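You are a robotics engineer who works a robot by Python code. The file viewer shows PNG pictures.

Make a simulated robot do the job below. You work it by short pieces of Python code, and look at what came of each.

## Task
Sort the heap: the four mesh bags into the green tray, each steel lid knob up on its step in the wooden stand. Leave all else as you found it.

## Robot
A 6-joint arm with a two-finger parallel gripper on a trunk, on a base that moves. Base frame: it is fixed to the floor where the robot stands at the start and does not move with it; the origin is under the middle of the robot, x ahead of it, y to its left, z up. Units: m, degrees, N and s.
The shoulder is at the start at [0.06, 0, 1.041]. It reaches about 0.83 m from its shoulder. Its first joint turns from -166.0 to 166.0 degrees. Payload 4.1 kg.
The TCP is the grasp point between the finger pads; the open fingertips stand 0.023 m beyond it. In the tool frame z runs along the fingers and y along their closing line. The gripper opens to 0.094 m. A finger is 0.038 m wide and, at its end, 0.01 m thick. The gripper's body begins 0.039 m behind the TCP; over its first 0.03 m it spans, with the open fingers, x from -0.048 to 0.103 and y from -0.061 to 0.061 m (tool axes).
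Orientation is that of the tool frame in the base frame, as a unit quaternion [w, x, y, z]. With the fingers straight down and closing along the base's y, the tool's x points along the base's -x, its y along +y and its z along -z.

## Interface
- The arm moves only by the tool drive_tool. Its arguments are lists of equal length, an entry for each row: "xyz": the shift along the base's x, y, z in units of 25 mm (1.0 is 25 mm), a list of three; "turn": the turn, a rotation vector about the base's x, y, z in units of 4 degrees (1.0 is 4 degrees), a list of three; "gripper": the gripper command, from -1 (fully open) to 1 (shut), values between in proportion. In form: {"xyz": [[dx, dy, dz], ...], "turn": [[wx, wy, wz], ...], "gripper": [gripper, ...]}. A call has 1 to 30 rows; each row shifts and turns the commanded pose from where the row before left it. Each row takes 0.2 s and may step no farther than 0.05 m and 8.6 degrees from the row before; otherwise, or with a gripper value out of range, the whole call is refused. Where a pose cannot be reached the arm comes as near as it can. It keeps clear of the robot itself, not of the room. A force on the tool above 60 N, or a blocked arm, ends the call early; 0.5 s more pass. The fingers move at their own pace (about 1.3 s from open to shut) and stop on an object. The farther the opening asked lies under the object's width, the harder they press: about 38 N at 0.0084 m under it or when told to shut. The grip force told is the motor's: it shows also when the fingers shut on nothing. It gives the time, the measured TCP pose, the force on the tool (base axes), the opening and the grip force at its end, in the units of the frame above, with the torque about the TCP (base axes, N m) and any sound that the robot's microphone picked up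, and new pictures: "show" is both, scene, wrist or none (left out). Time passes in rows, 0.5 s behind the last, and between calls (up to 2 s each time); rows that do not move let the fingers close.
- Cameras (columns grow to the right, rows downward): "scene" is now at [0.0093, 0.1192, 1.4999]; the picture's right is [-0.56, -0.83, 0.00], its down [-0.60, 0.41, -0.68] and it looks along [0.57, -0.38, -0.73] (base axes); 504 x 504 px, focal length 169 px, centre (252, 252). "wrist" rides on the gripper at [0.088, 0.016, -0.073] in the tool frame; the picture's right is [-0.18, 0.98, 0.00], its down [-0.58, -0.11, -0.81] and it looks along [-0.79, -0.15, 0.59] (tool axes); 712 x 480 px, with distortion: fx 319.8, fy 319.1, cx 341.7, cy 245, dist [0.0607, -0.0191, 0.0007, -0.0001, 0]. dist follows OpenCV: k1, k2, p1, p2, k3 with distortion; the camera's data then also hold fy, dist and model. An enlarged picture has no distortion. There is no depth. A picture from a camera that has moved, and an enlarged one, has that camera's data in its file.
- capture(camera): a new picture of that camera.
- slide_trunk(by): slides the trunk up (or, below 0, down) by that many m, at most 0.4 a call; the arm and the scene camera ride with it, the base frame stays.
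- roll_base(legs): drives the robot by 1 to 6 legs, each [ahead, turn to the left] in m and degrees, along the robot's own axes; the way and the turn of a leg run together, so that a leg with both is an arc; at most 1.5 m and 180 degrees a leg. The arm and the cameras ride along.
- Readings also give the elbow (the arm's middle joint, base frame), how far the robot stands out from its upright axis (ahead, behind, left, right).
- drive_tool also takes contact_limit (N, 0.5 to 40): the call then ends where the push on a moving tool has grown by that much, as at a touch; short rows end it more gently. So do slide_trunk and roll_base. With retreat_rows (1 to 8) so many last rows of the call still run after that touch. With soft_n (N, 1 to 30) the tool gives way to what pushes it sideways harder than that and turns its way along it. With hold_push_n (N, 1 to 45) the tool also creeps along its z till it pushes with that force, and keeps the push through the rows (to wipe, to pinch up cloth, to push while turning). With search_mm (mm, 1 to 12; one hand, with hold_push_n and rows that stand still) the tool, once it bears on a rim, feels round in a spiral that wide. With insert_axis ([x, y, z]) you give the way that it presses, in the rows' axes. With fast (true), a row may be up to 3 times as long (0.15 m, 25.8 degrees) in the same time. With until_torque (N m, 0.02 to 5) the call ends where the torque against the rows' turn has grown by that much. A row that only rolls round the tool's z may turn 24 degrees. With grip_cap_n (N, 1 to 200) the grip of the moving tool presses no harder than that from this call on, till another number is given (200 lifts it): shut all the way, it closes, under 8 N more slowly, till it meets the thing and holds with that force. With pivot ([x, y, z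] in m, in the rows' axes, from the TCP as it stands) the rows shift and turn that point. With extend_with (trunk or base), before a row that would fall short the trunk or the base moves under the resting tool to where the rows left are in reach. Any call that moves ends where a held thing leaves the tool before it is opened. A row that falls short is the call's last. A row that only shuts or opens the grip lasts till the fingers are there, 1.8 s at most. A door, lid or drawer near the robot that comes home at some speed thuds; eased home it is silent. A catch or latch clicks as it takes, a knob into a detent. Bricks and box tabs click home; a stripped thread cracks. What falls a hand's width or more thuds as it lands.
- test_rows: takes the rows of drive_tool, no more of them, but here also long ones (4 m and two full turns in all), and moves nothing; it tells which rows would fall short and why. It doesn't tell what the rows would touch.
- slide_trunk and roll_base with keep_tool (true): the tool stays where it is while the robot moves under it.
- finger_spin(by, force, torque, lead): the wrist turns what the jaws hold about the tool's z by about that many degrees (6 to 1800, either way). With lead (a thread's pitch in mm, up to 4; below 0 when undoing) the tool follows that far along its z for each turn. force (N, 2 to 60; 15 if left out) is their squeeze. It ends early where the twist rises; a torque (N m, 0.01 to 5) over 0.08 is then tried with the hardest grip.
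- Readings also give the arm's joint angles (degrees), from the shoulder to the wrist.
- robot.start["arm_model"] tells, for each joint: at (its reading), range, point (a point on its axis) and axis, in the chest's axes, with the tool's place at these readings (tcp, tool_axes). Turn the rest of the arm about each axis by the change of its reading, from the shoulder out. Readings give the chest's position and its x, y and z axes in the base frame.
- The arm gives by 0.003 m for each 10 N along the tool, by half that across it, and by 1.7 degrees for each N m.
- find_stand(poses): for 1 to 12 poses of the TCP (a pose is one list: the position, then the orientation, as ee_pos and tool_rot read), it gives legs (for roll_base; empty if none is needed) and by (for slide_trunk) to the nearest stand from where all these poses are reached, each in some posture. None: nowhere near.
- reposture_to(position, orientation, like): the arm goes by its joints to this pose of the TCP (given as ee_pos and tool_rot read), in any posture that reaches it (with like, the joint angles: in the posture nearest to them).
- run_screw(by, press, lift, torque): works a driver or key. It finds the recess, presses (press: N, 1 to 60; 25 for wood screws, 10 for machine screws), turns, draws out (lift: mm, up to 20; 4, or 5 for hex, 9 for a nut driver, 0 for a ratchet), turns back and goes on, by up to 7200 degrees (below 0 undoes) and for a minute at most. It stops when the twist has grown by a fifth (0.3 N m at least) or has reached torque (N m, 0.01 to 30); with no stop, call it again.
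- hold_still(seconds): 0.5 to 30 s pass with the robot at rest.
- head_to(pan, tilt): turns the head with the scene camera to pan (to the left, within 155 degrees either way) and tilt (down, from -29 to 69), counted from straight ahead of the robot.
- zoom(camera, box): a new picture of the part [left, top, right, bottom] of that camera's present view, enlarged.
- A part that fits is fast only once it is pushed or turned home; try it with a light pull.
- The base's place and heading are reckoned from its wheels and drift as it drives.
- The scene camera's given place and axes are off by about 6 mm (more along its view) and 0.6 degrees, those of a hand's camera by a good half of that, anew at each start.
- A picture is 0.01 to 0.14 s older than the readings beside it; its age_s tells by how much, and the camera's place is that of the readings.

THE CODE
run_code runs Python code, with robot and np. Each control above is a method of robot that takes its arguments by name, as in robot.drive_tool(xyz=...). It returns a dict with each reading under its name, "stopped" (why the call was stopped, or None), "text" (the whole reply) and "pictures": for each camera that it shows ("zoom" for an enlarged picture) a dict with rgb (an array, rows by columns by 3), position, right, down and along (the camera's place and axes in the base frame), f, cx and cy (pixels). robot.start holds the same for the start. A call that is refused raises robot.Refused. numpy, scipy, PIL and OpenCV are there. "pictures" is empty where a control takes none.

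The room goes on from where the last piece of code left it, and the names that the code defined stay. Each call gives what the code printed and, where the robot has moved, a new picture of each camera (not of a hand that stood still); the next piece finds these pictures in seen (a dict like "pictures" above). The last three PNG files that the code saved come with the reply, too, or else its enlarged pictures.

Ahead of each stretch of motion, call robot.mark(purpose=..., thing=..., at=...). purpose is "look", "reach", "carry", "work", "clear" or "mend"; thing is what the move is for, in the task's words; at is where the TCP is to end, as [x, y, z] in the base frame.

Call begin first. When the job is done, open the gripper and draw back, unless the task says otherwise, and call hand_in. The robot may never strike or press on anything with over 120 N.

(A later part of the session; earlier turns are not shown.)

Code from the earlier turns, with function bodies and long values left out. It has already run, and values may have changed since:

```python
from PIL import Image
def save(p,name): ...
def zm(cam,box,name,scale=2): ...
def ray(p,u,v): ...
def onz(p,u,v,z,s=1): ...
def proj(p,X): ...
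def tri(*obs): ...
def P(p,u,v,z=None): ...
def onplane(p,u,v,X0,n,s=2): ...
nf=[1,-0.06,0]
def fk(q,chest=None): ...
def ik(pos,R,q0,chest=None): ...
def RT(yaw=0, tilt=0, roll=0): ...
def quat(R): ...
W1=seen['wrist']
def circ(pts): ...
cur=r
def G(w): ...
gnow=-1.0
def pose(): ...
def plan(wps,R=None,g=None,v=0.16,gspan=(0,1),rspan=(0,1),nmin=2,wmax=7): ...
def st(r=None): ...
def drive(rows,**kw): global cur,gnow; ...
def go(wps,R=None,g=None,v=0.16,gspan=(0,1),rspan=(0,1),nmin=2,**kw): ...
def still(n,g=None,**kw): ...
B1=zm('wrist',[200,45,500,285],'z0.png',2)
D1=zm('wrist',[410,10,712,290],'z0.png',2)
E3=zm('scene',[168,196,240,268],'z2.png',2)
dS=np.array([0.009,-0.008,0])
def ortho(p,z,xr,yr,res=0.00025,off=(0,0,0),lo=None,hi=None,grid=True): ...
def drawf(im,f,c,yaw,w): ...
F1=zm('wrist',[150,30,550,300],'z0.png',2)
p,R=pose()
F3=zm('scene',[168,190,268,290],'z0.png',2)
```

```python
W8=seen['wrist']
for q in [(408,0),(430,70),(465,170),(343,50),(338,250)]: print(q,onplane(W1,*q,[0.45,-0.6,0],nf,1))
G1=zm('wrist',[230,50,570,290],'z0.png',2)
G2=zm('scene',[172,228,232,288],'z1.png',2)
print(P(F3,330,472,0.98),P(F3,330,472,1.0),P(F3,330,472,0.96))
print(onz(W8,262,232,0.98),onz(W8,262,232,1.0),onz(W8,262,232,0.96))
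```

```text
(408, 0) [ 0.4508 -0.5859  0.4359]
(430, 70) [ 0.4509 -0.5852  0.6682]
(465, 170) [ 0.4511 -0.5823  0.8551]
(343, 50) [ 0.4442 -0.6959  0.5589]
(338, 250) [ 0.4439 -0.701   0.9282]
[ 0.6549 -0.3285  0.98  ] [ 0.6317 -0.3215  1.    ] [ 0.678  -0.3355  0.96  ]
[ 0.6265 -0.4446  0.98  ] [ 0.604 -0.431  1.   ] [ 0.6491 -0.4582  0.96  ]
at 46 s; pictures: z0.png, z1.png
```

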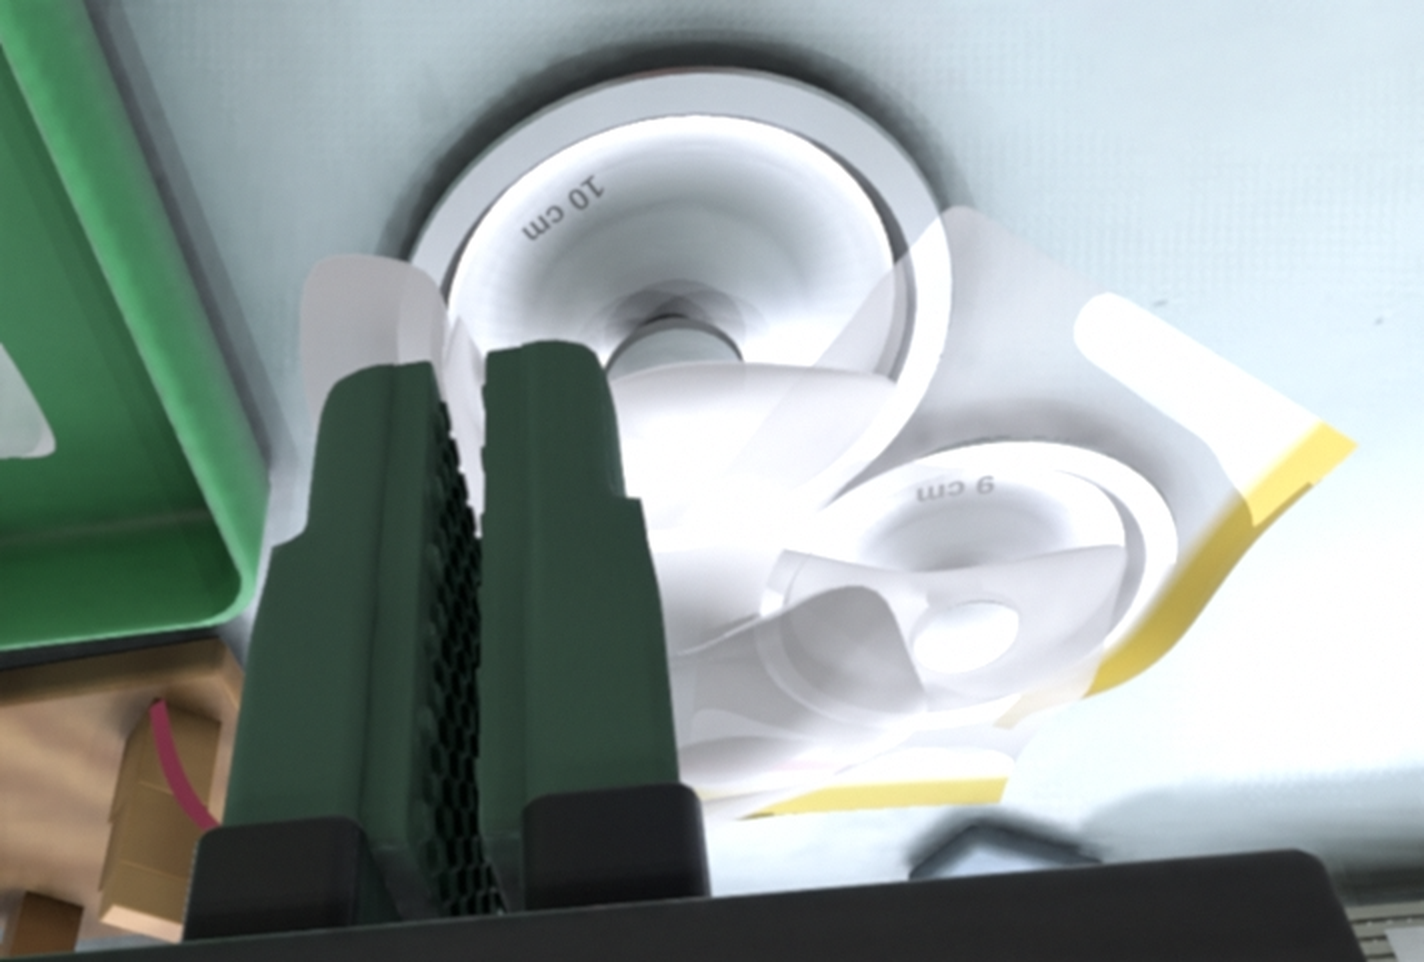

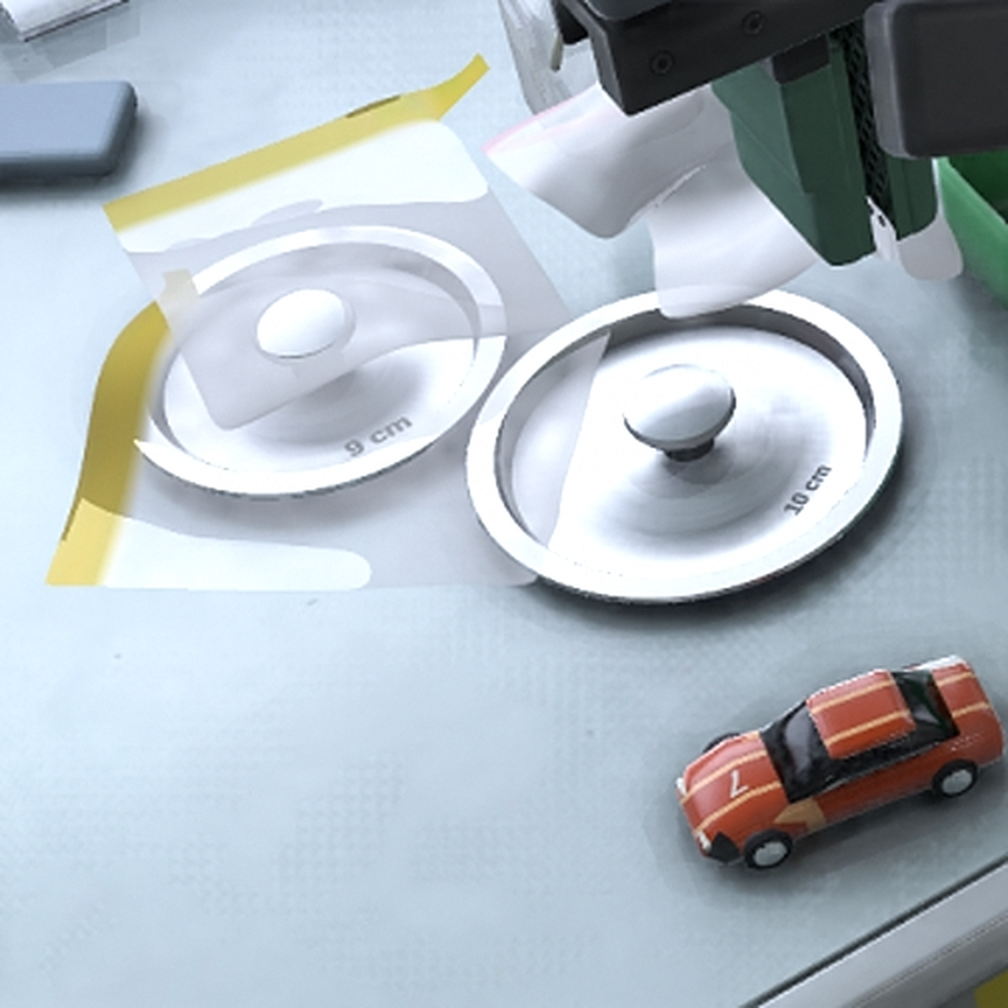

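```python
go([[0.525,-0.45,1.045],[0.510,-0.502,1.015],[0.505,-0.502,0.944]],RT(-3),v=0.13)
H1=zm('scene',[205,200,285,280],'z0.png',2)
```

```text
{'stopped': None, 'clock': 48.5, 'ee_pos': [0.5065, -0.5023, 0.9451], 'tool_rot': [0.0, 0.025, 1.0, 0.0], 'force': [-0.7, -0.5, -0.3], 'torque': [-0.01, -0.01, 0.01], 'opening': 0.0035, 'gripper_force': 12.4, 'joint angles': [29.1, 1.5, 0.0, 117.2, 0.0, 61.2, -30.9], 'elbow': [0.2476, -0.3306, 1.2522]}
at 48 s; pictures: scene, wrist, z0.png
```

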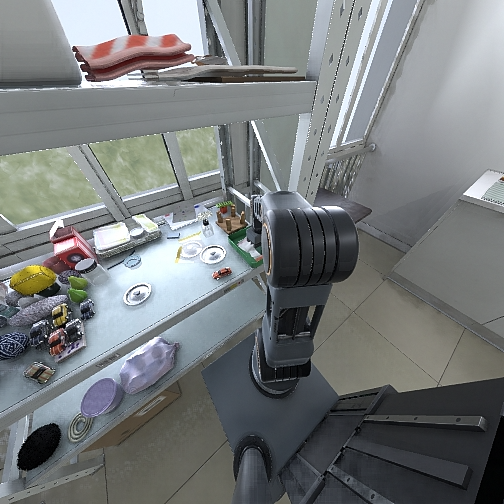

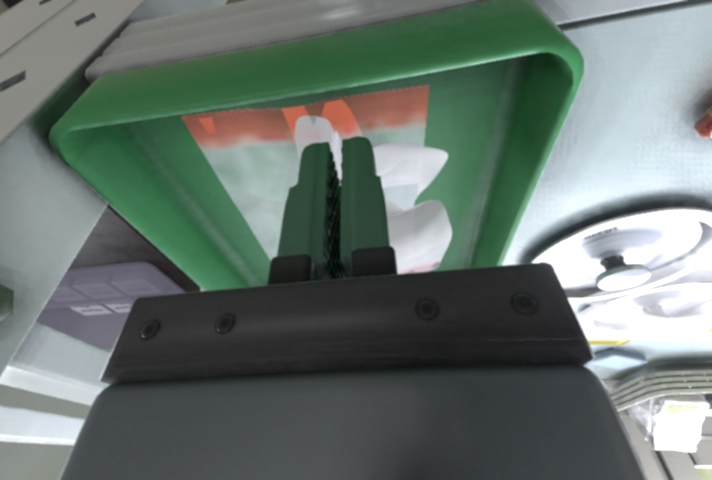

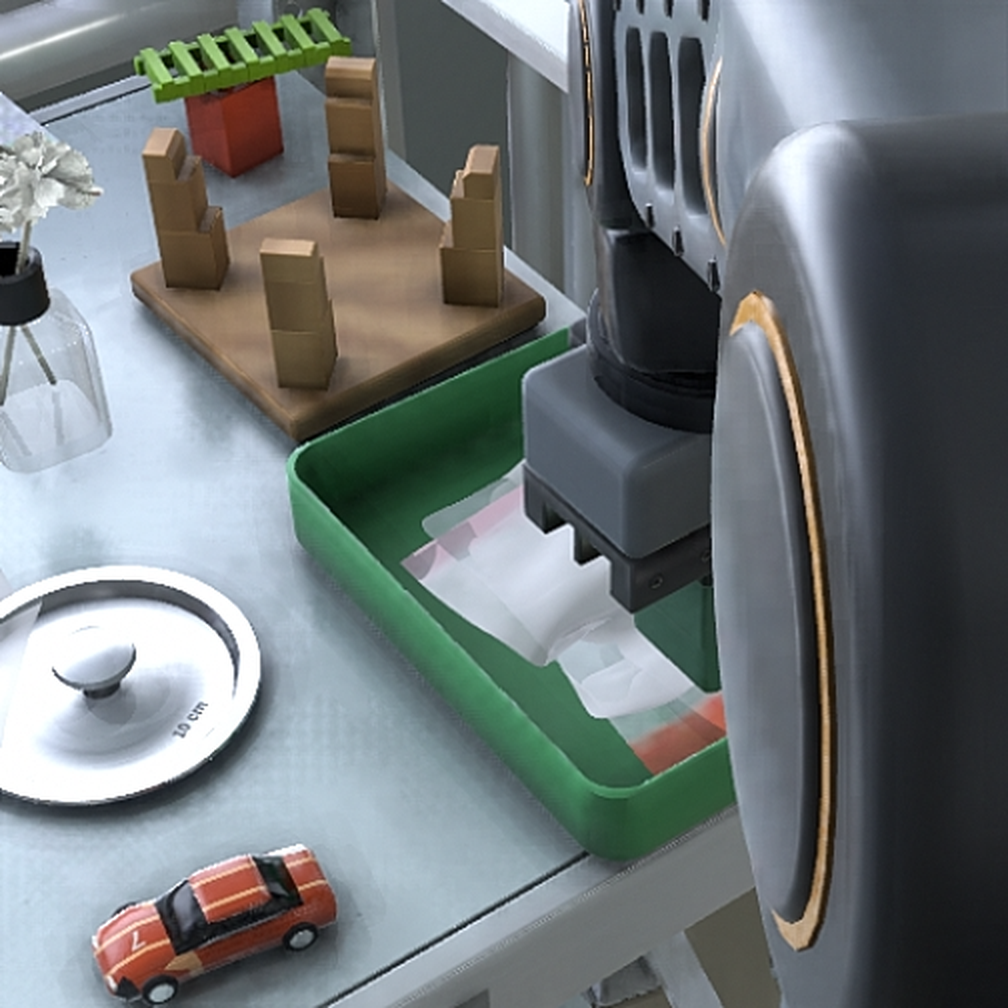

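```python
p,R=pose();Wn=seen['wrist']
for q in [(135,297),(553,263),(103,380),(593,360)]:
    o,d=ray(Wn,*q);o=R.inv().apply(o-p);d=R.inv().apply(d);print(q,o+d*(-0.039-o[2])/d[2], o+d*(-0.055-o[2])/d[2])
Image.fromarray(W1['rgb'][300:470,560:712]).resize((912,1020),Image.LANCZOS).save('z0.png')
H2=zm('scene',[186,200,226,240],'z1.png',2)
print(tri((W1,618,372),(E3,526/2,365/2)))
```

```text
(135, 297) [ 0.033 -0.041 -0.039] [ 0.0595 -0.0138 -0.055 ]
(553, 263) [ 0.0308  0.0438 -0.039 ] [ 0.0584  0.0297 -0.055 ]
(103, 380) [-0.025  -0.0985 -0.039 ] [ 0.0297 -0.0434 -0.055 ]
(593, 360) [-0.0327  0.0742 -0.039 ] [ 0.0258  0.0454 -0.055 ]
(array([ 0.7626, -0.402 ,  0.9576]), [0.006101268284197244, 0.006101268284197329])
at 48 s; pictures: z0.png, z1.png
```

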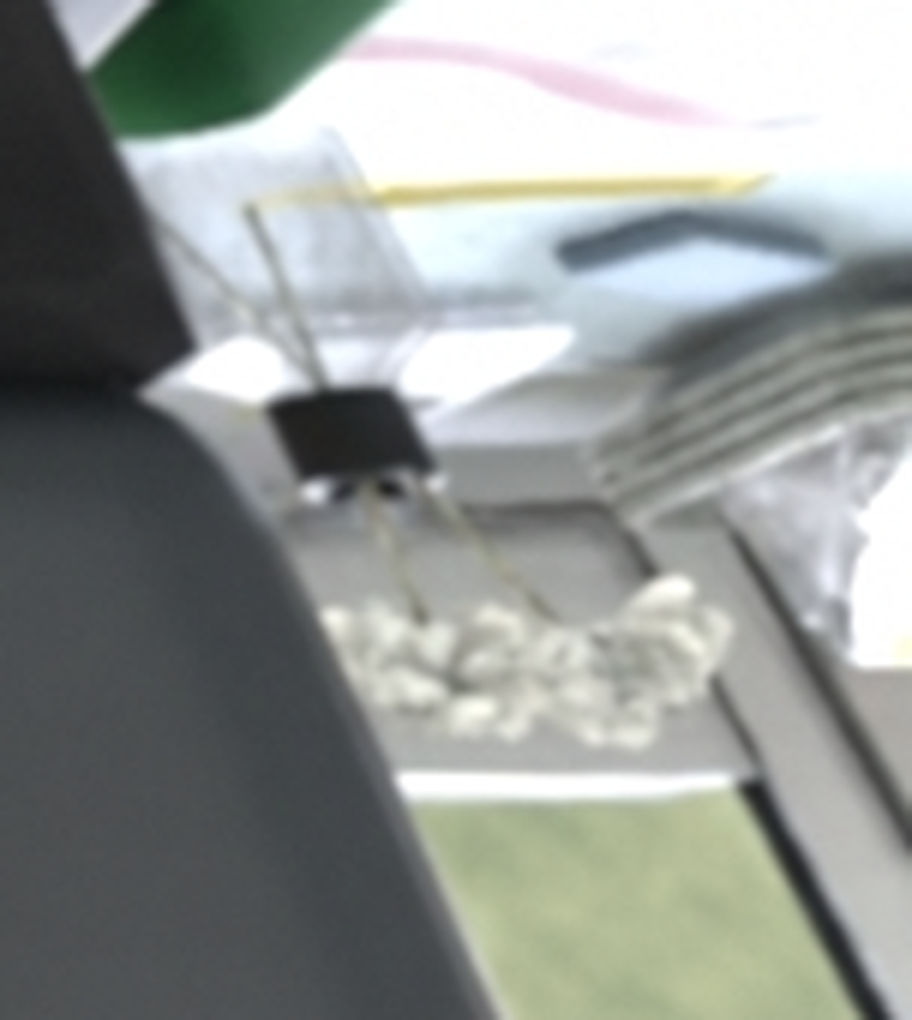

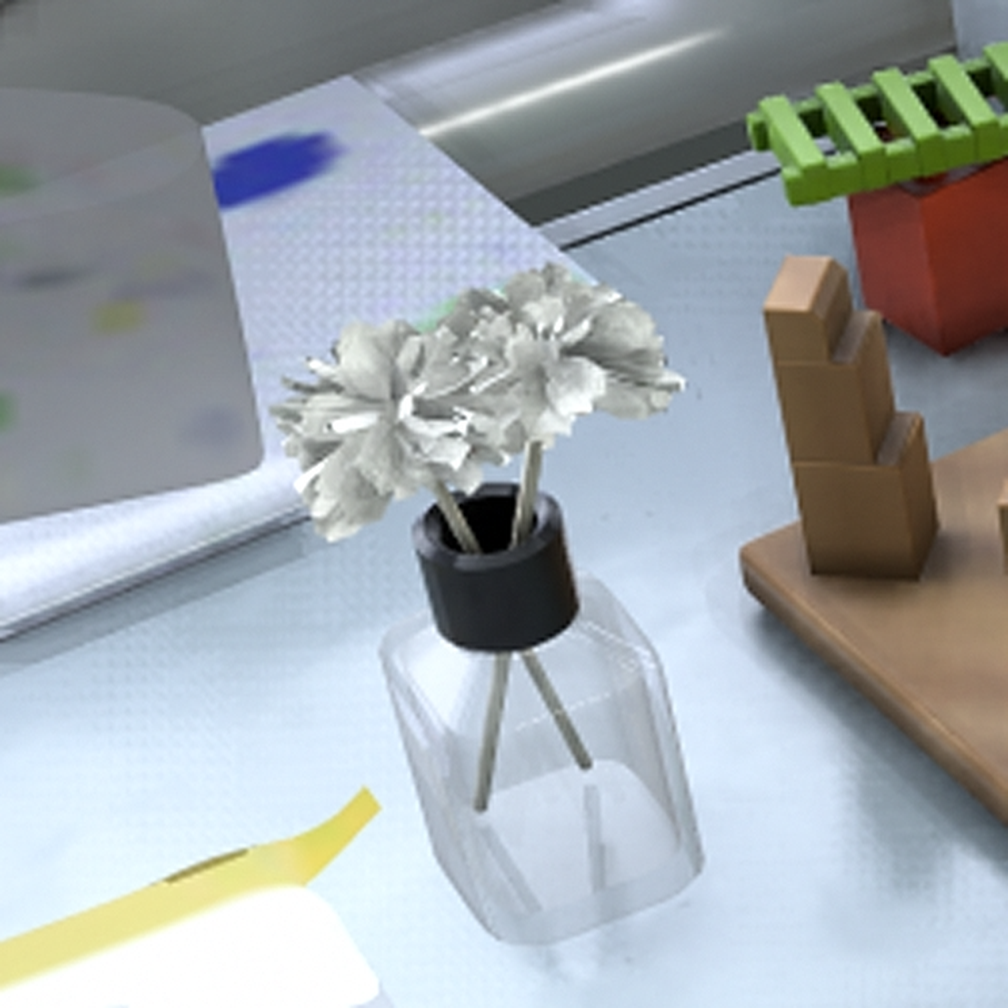

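```python
robot.mark(purpose='clear',thing='pink-banded mesh bag',at=[0.51,-0.50,1.0])
still(2,G(0.036))
robot.mark(purpose='reach',thing='upper yellow-banded mesh bag',at=[0.78,-0.314,0.926])
go([[0.508,-0.498,0.99],[0.56,-0.41,1.03],[0.67,-0.315,1.02],[0.755,-0.305,0.975]],RT(-8),v=0.18,rspan=(0.2,1))
I1=zm('wrist',[130,20,560,310],'z0.png',2)
I2=zm('scene',[160,190,280,310],'z1.png',2)
```

```text
{'stopped': None, 'clock': 49.6, 'ee_pos': [0.5065, -0.5022, 0.9451], 'tool_rot': [0.0, 0.025, 1.0, 0.0], 'force': [0.1, 0.7, 0.4], 'torque': [0.02, 0.0, -0.03], 'opening': 0.0362, 'gripper_force': 0.1, 'joint angles': [29.1, 1.5, 0.0, 117.3, 0.0, 61.2, -30.9], 'elbow': [0.2476, -0.3306, 1.2522]}
{'stopped': None, 'clock': 53.0, 'ee_pos': [0.7544, -0.3049, 0.9724], 'tool_rot': [0.0, 0.071, 0.997, -0.002], 'force': [0.4, 0.9, -0.6], 'torque': [-0.01, 0.04, -0.01], 'opening': 0.0362, 'gripper_force': 0.0, 'joint angles': [-4.8, 34.6, 0.0, 66.2, -0.3, 79.1, 8.3], 'elbow': [0.4151, -0.3043, 1.1761]}
at 53 s; pictures: scene, wrist, z0.png, z1.png
```

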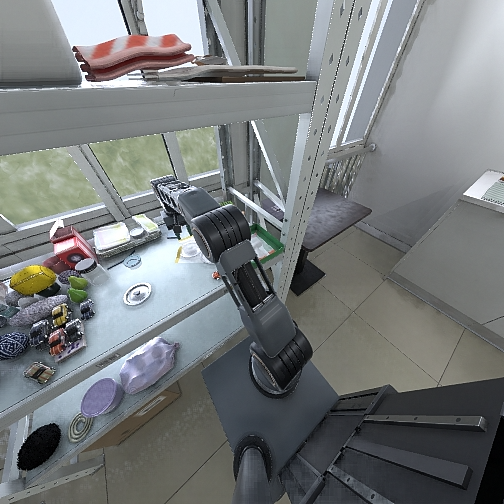

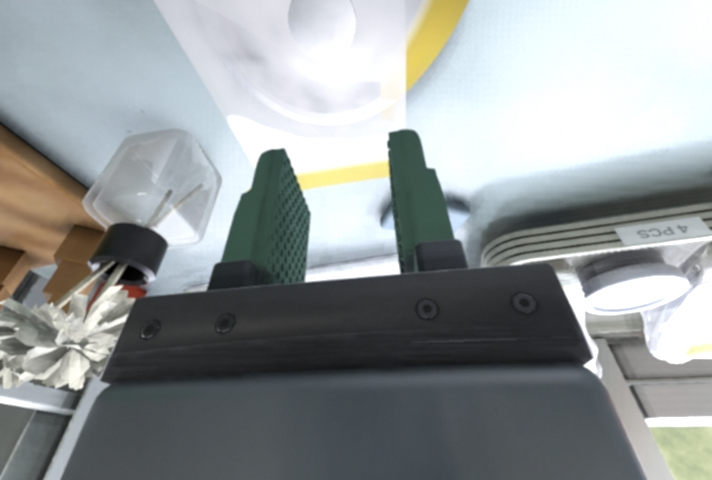

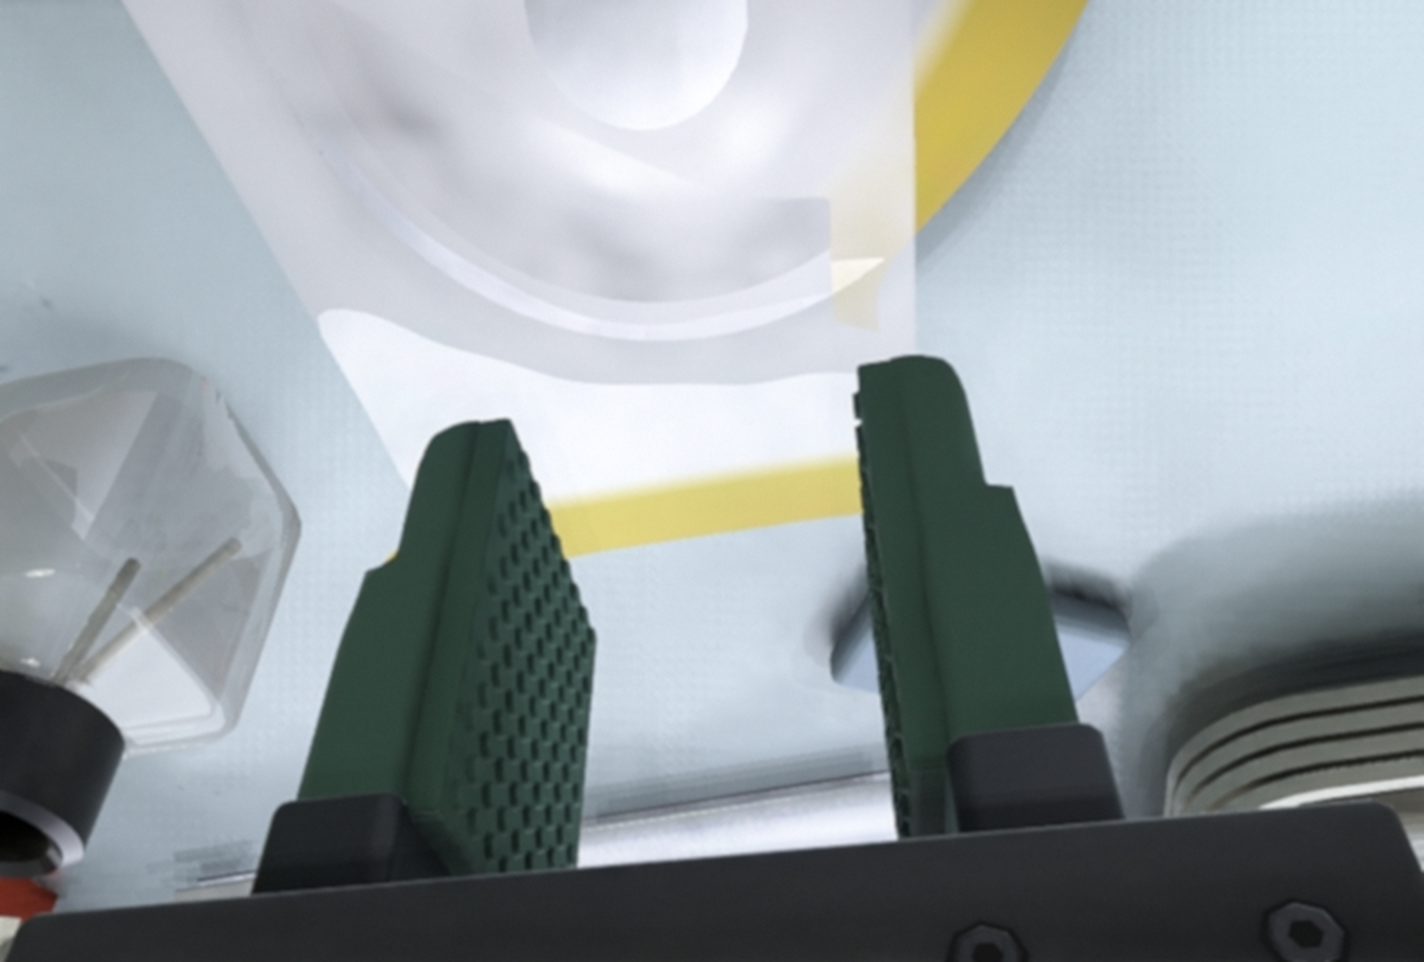

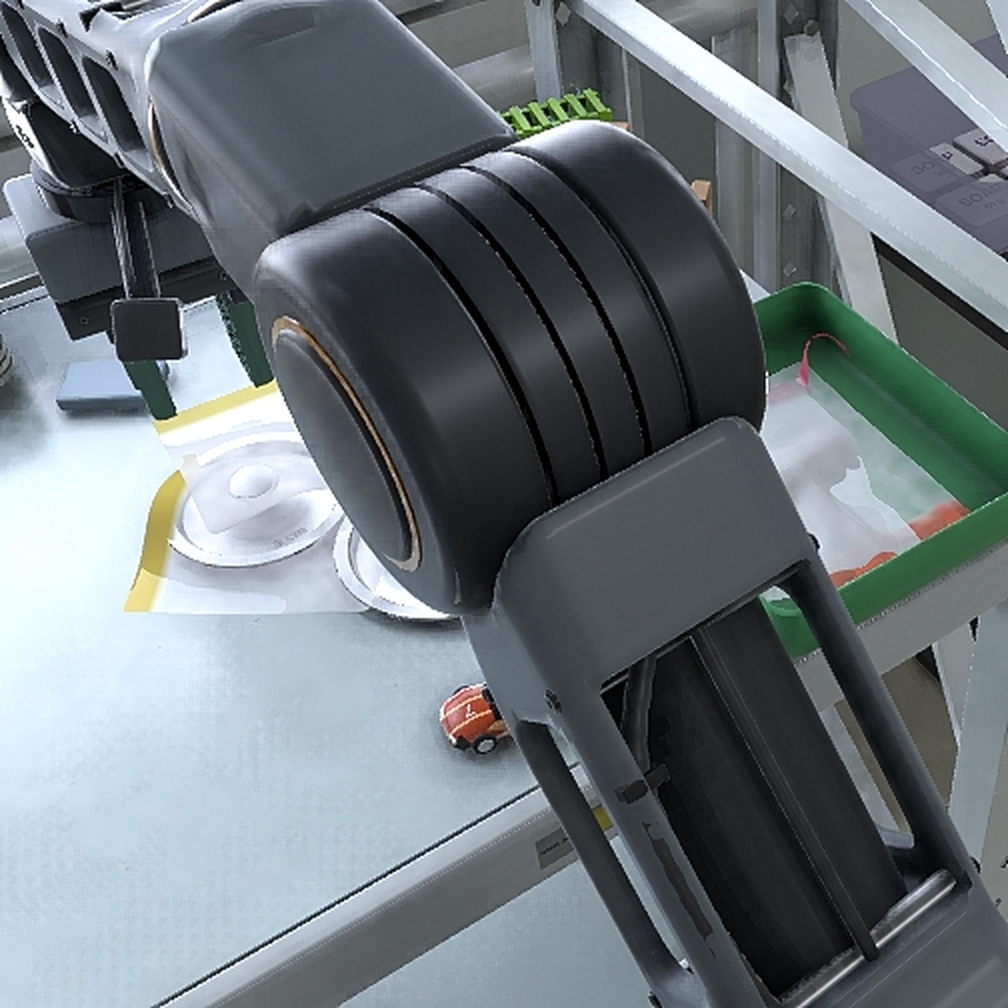

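```python
W9=seen['wrist']
print('rim far',P(I1,660,338,0.908),'B corner',P(I1,878,330,0.904),P(I1,835,322,0.904),'A far',P(I1,570,556),P(I1,858,513),'A left',P(I1,915,340),'A right',P(I1,400,475),'soap',P(I1,835,650),P(I1,870,580),P(I1,1120,610))
print('rim',circ([P(I1,*q,0.908) for q in [(660,338),(480,300),(380,215),(830,297),(560,330)]]))
print('neck',tri((W9,130,262),(H2,490/2,527/2)),'flower',tri((W9,75,345),(H2,385/2,420/2)))
print('neck',tri((W9,130,262),(B1,490/2,1000/2)))
for z in(0.985,0.995,1.005): print([onz(W9,*q,z) for q in [(130,300),(110,285),(108,370)]])
```

```text
rim far [ 0.7516 -0.3123  0.908 ] B corner [ 0.7628 -0.2831  0.904 ] [ 0.7596 -0.2887  0.904 ] A far [ 0.7921 -0.3449  0.901 ] [ 0.7985 -0.2934  0.901 ] A left [ 0.7681 -0.2784  0.901 ] A right [ 0.7661 -0.3642  0.901 ] soap [ 0.8324 -0.3052  0.901 ] [ 0.8152 -0.2947  0.901 ] [ 0.8382 -0.2511  0.901 ]
rim (array([ 0.7118, -0.2995]), np.float64(0.04253610199893016))
neck (array([ 0.7466, -0.3947,  0.9703]), [0.0010530116741389877, 0.0010530116741386873]) flower (array([ 0.729 , -0.3751,  1.0109]), [0.0021273296866576954, 0.002127329686657689])
neck (array([ 0.7537, -0.405 ,  0.9637]), [0.001102359946151085, 0.0011023599461510557])
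[array([ 0.7537, -0.3947,  0.985 ]), array([ 0.742 , -0.3915,  0.985 ]), array([ 0.8254, -0.486 ,  0.985 ])]
[array([ 0.7393, -0.3746,  0.995 ]), array([ 0.7296, -0.372 ,  0.995 ]), array([ 0.7986, -0.4503,  0.995 ])]
[array([ 0.7249, -0.3546,  1.005 ]), array([ 0.7171, -0.3525,  1.005 ]), array([ 0.7719, -0.4146,  1.005 ])]
at 53 s; pictures: none, as the robot has not moved
```

```python
go([[0.777,-0.311,0.955],[0.781,-0.312,0.934]],RT(-8),v=0.08)
go([[0.781,-0.312,0.918]],RT(-8),v=0.025,contact_limit=2.5)
I3=zm('wrist',[60,20,560,400],'z0.png',2)
```

```text
{'stopped': None, 'clock': 54.3, 'ee_pos': [0.7801, -0.3114, 0.9319], 'tool_rot': [0.002, 0.071, 0.997, 0.0], 'force': [0.6, -0.5, 0.0], 'torque': [0.03, -0.03, -0.03], 'opening': 0.0362, 'gripper_force': 0.0, 'joint angles': [-3.8, 41.6, 0.0, 61.6, 0.1, 76.6, 7.3], 'elbow': [0.4425, -0.3076, 1.1484]}
{'stopped': "stopped in row 4: the force on the tool changed by as much as was asked; the commanded pose now lies on the row's line, as far along as the tool got", 'clock': 55.7, 'ee_pos': [0.7815, -0.3128, 0.9255], 'tool_rot': [-0.001, 0.071, 0.998, 0.003], 'force': [0.9, -0.1, 1.5], 'torque': [-0.02, 0.0, -0.01], 'opening': 0.0362, 'gripper_force': 0.1, 'joint angles': [-3.6, 42.5, 0.0, 61.2, 0.4, 76.4, 7.0], 'elbow': [0.4489, -0.3078, 1.1456]}
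at 56 s; pictures: scene, wrist, z0.png
```

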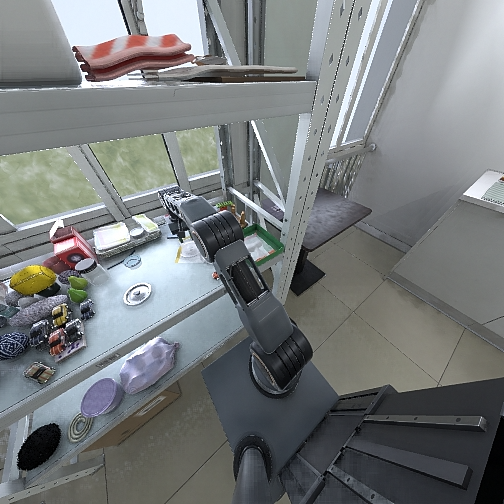

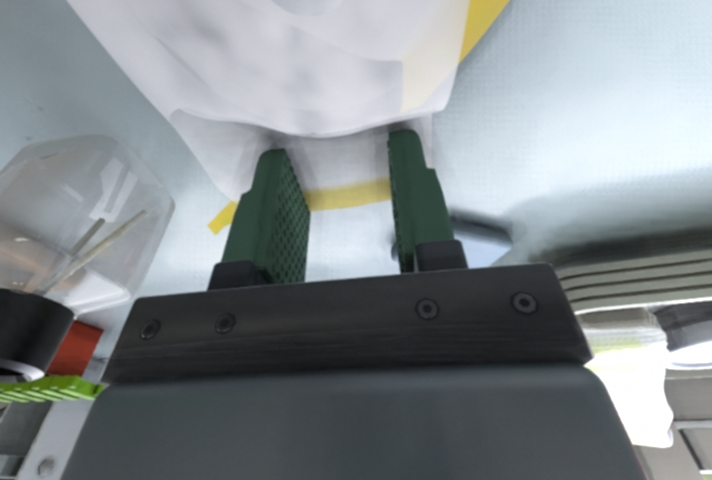

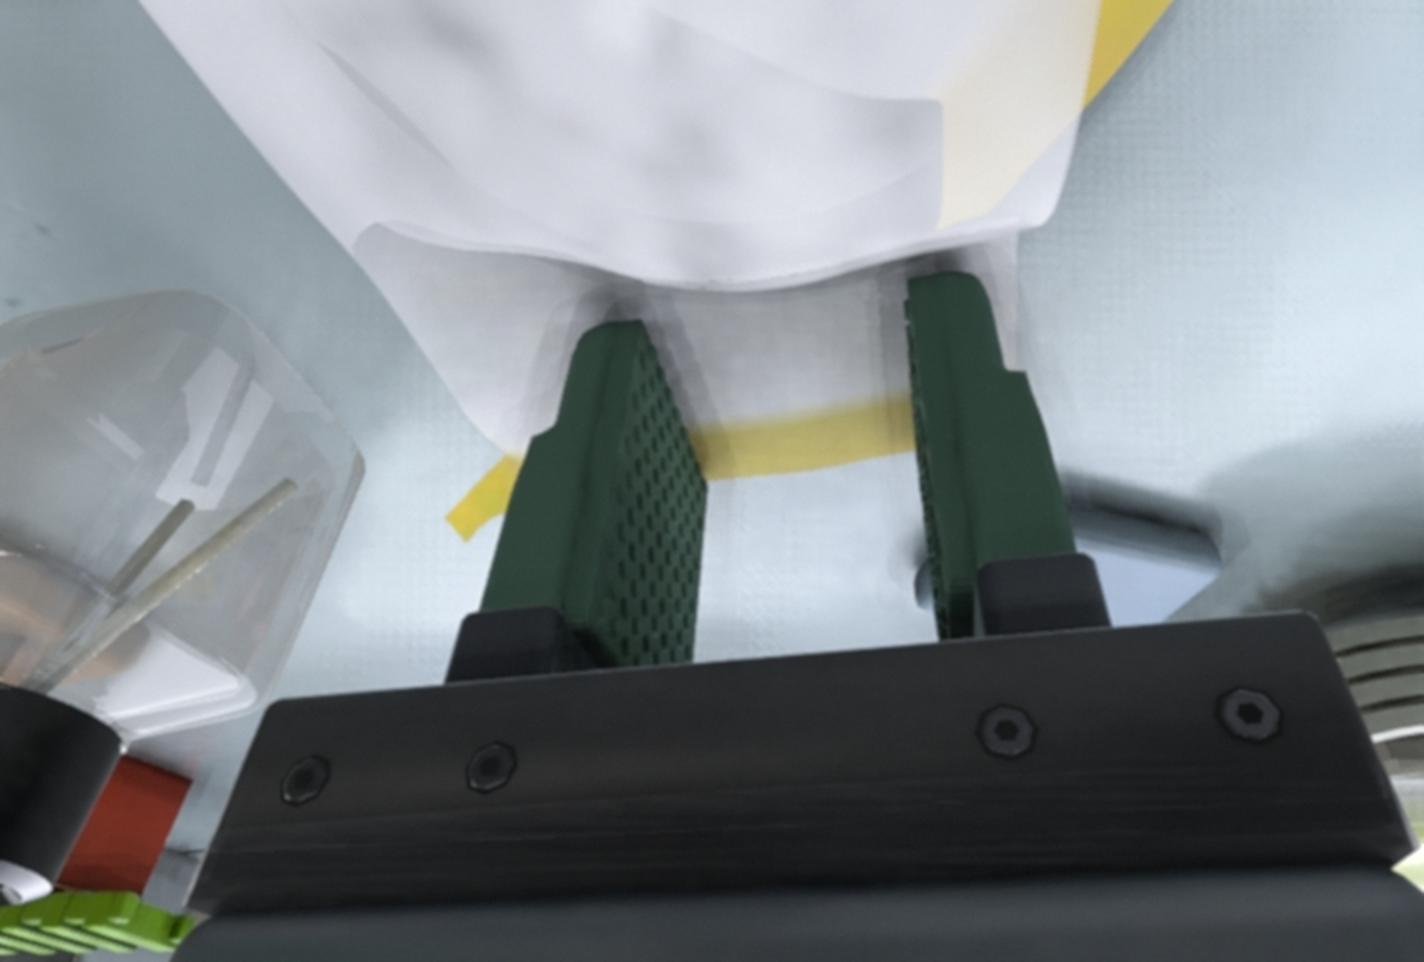

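```python
robot.mark(purpose='work',thing='upper yellow-banded mesh bag',at=cur['ee_pos'])
drive(dict(xyz=[[0,0,0]]*4,turn=[[0,0,0]]*4,gripper=[gnow]*2+[1]*2),hold_push_n=4.5)
```

```text
{'stopped': None, 'clock': 61.4, 'ee_pos': [0.7813, -0.3129, 0.9252], 'tool_rot': [-0.002, 0.071, 0.998, 0.003], 'force': [0.7, 0.3, 4.1], 'torque': [-0.06, 0.05, 0.0], 'opening': 0.0031, 'gripper_force': 7.7, 'joint angles': [-3.6, 42.6, 0.0, 61.1, 0.4, 76.4, 6.9], 'elbow': [0.4487, -0.3086, 1.1464]}
at 61 s; pictures: scene, wrist
```

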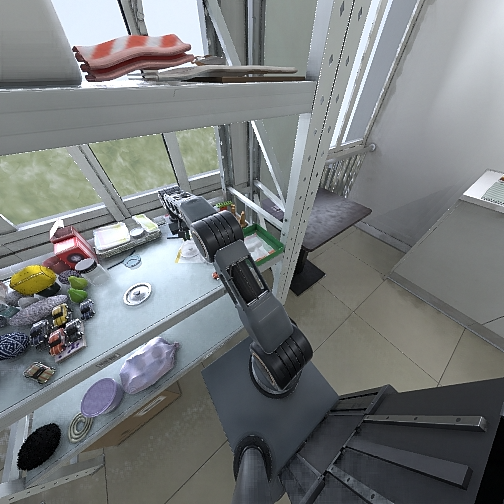

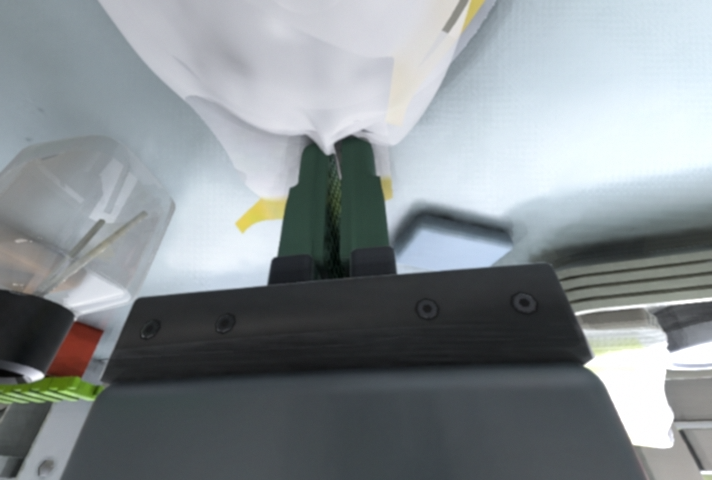

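```python
robot.mark(purpose='carry',thing='upper yellow-banded mesh bag',at=[0.60,-0.515,0.95])
go([[0.778,-0.308,0.965],[0.745,-0.302,1.02]],RT(-6),v=0.11)
I2=zm('scene',[155,205,235,285],'z1.png',2)
```

```text
{'stopped': None, 'clock': 63.2, 'ee_pos': [0.7436, -0.3034, 1.0165], 'tool_rot': [0.003, 0.05, 0.999, -0.002], 'force': [-1.0, 0.8, 0.2], 'torque': [-0.01, -0.01, -0.02], 'opening': 0.0031, 'gripper_force': 7.7, 'joint angles': [-4.9, 31.9, 0.0, 63.0, -0.2, 84.7, 5.9], 'elbow': [0.4044, -0.3044, 1.1874]}
at 63 s; pictures: scene, wrist, z1.png
```

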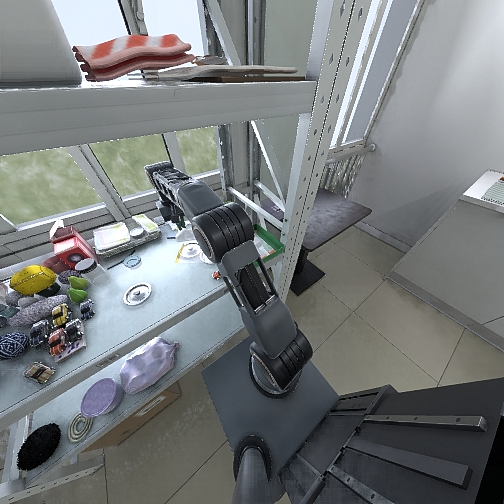

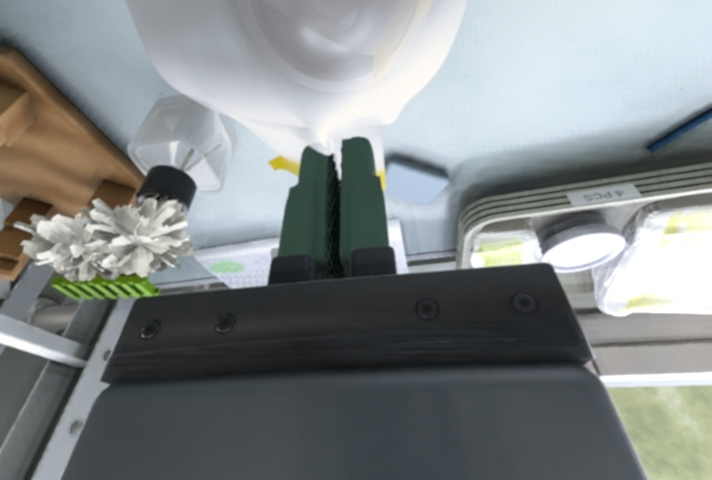

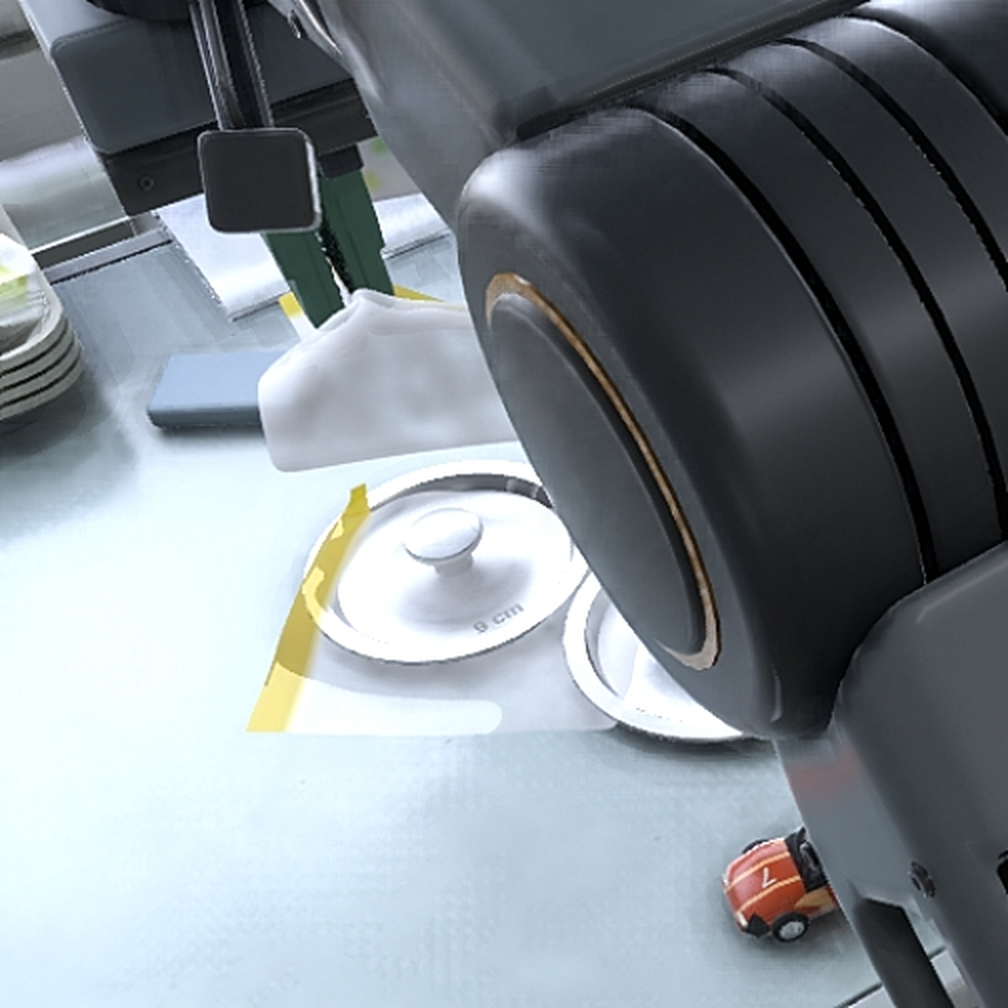

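```python
go([[0.665,-0.325,1.04],[0.607,-0.42,1.04],[0.596,-0.503,1.005],[0.596,-0.505,0.948]],RT(-3),v=0.17)
H1=zm('scene',[205,200,285,280],'z0.png',2)
```

```text
{'stopped': None, 'clock': 66.3, 'ee_pos': [0.5982, -0.5027, 0.9477], 'tool_rot': [-0.003, 0.027, 1.0, 0.001], 'force': [0.2, -0.4, 0.6], 'torque': [0.01, 0.02, -0.02], 'opening': 0.0031, 'gripper_force': 7.7, 'joint angles': [22.3, 14.8, 0.0, 99.9, -0.1, 65.4, -24.0], 'elbow': [0.3123, -0.3538, 1.2341]}
at 66 s; pictures: scene, wrist, z0.png
```

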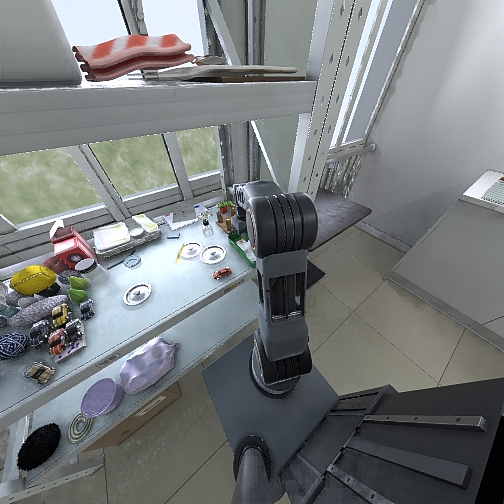

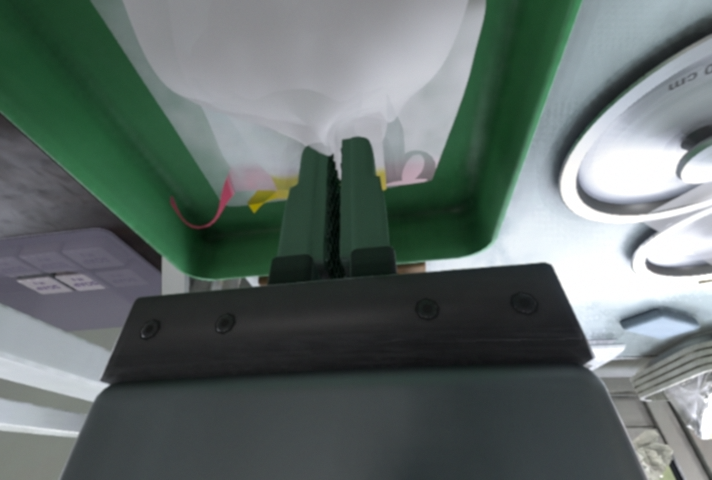

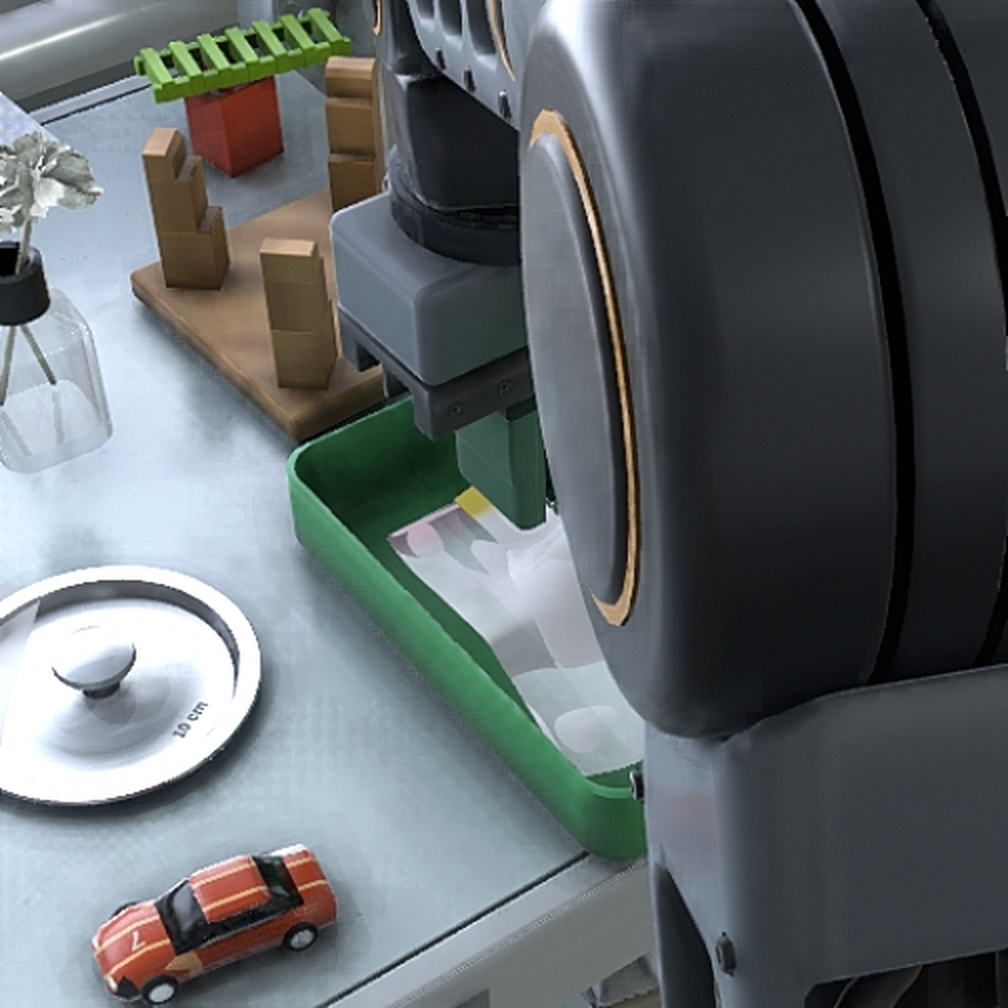

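```python
J1=zm('scene',[168,228,228,288],'z0.png',2)
im,f=ortho(J1,0.904,(0.54,0.82),(-0.44,-0.18),off=dS,lo=140,hi=255)
drawf(im,f,(0.657,-0.264),50,0.036);Image.fromarray(im).save('z1.png')
```

```text
at 66 s; pictures: z0.png, z1.png
```

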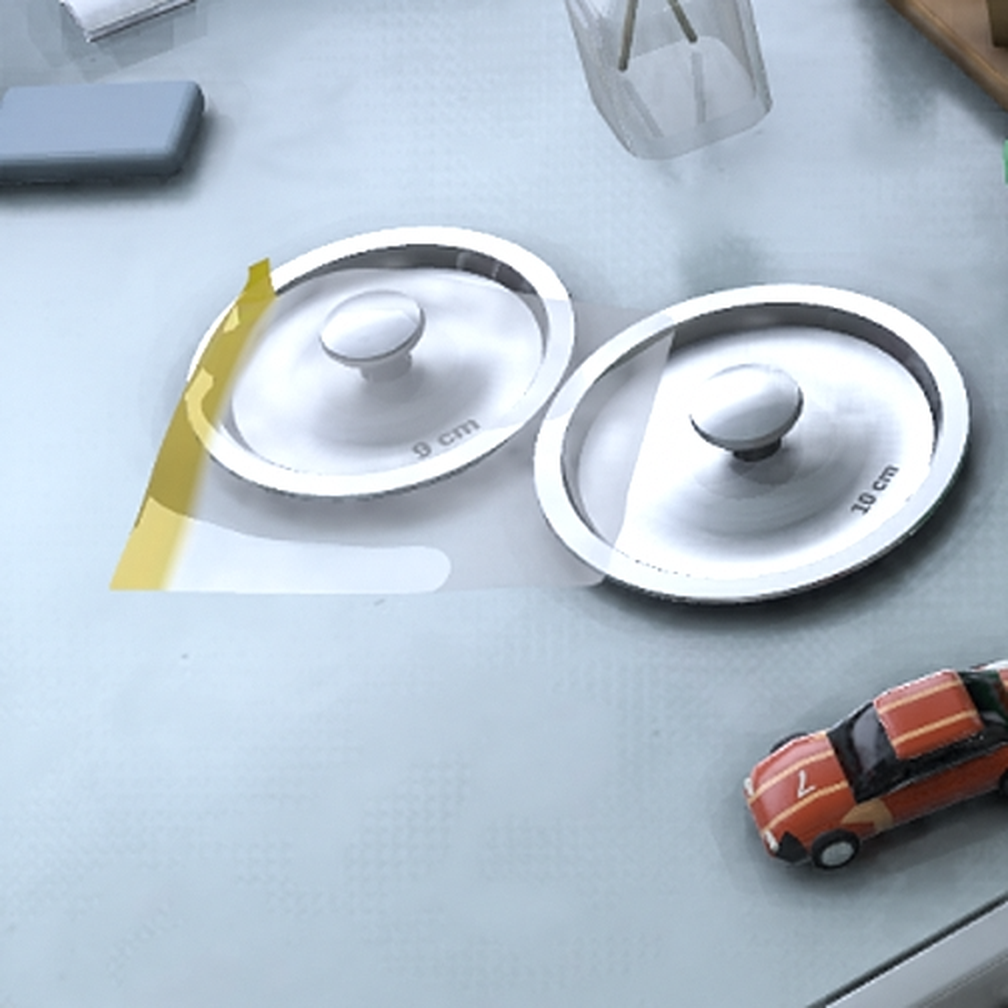

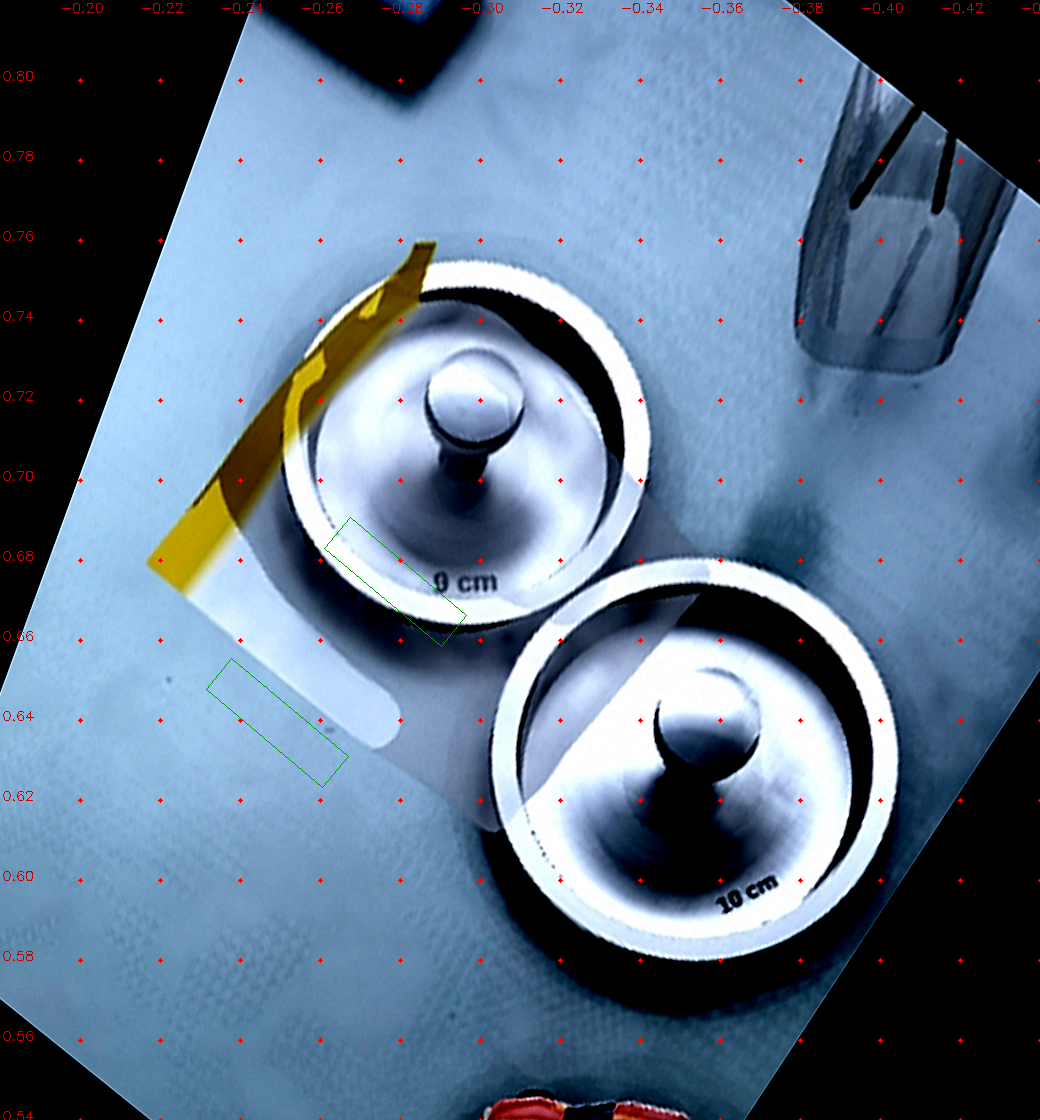

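```python
robot.mark(purpose='clear',thing='upper yellow-banded mesh bag',at=[0.597,-0.50,1.0])
still(2,G(0.04))
robot.mark(purpose='reach',thing='last yellow-banded mesh bag',at=[0.65,-0.259,0.926])
go([[0.598,-0.498,0.99],[0.61,-0.41,1.015],[0.64,-0.285,0.99],[0.648,-0.259,0.948]],RT(-40),v=0.17,rspan=(0.2,0.9))
K1=zm('wrist',[130,20,560,310],'z0.png',2)
K2=zm('scene',[205,200,295,290],'z1.png',2)
```

```text
{'stopped': None, 'clock': 67.6, 'ee_pos': [0.5982, -0.5027, 0.9478], 'tool_rot': [-0.003, 0.027, 1.0, 0.001], 'force': [-0.6, -0.4, -0.1], 'torque': [0.01, -0.01, 0.06], 'opening': 0.0401, 'gripper_force': 0.1, 'joint angles': [22.3, 14.8, 0.0, 99.9, -0.1, 65.4, -24.0], 'elbow': [0.3123, -0.3538, 1.2341]}
{'stopped': None, 'clock': 70.5, 'ee_pos': [0.6485, -0.2594, 0.9483], 'tool_rot': [0.0, 0.341, 0.94, -0.001], 'force': [0.0, -0.4, -0.1], 'torque': [0.0, 0.01, -0.03], 'opening': 0.0401, 'gripper_force': 0.1, 'joint angles': [-10.5, 15.6, 0.0, 98.8, -0.1, 65.5, 45.7], 'elbow': [0.3294, -0.2926, 1.2333]}
at 70 s; pictures: scene, wrist, z0.png, z1.png
```

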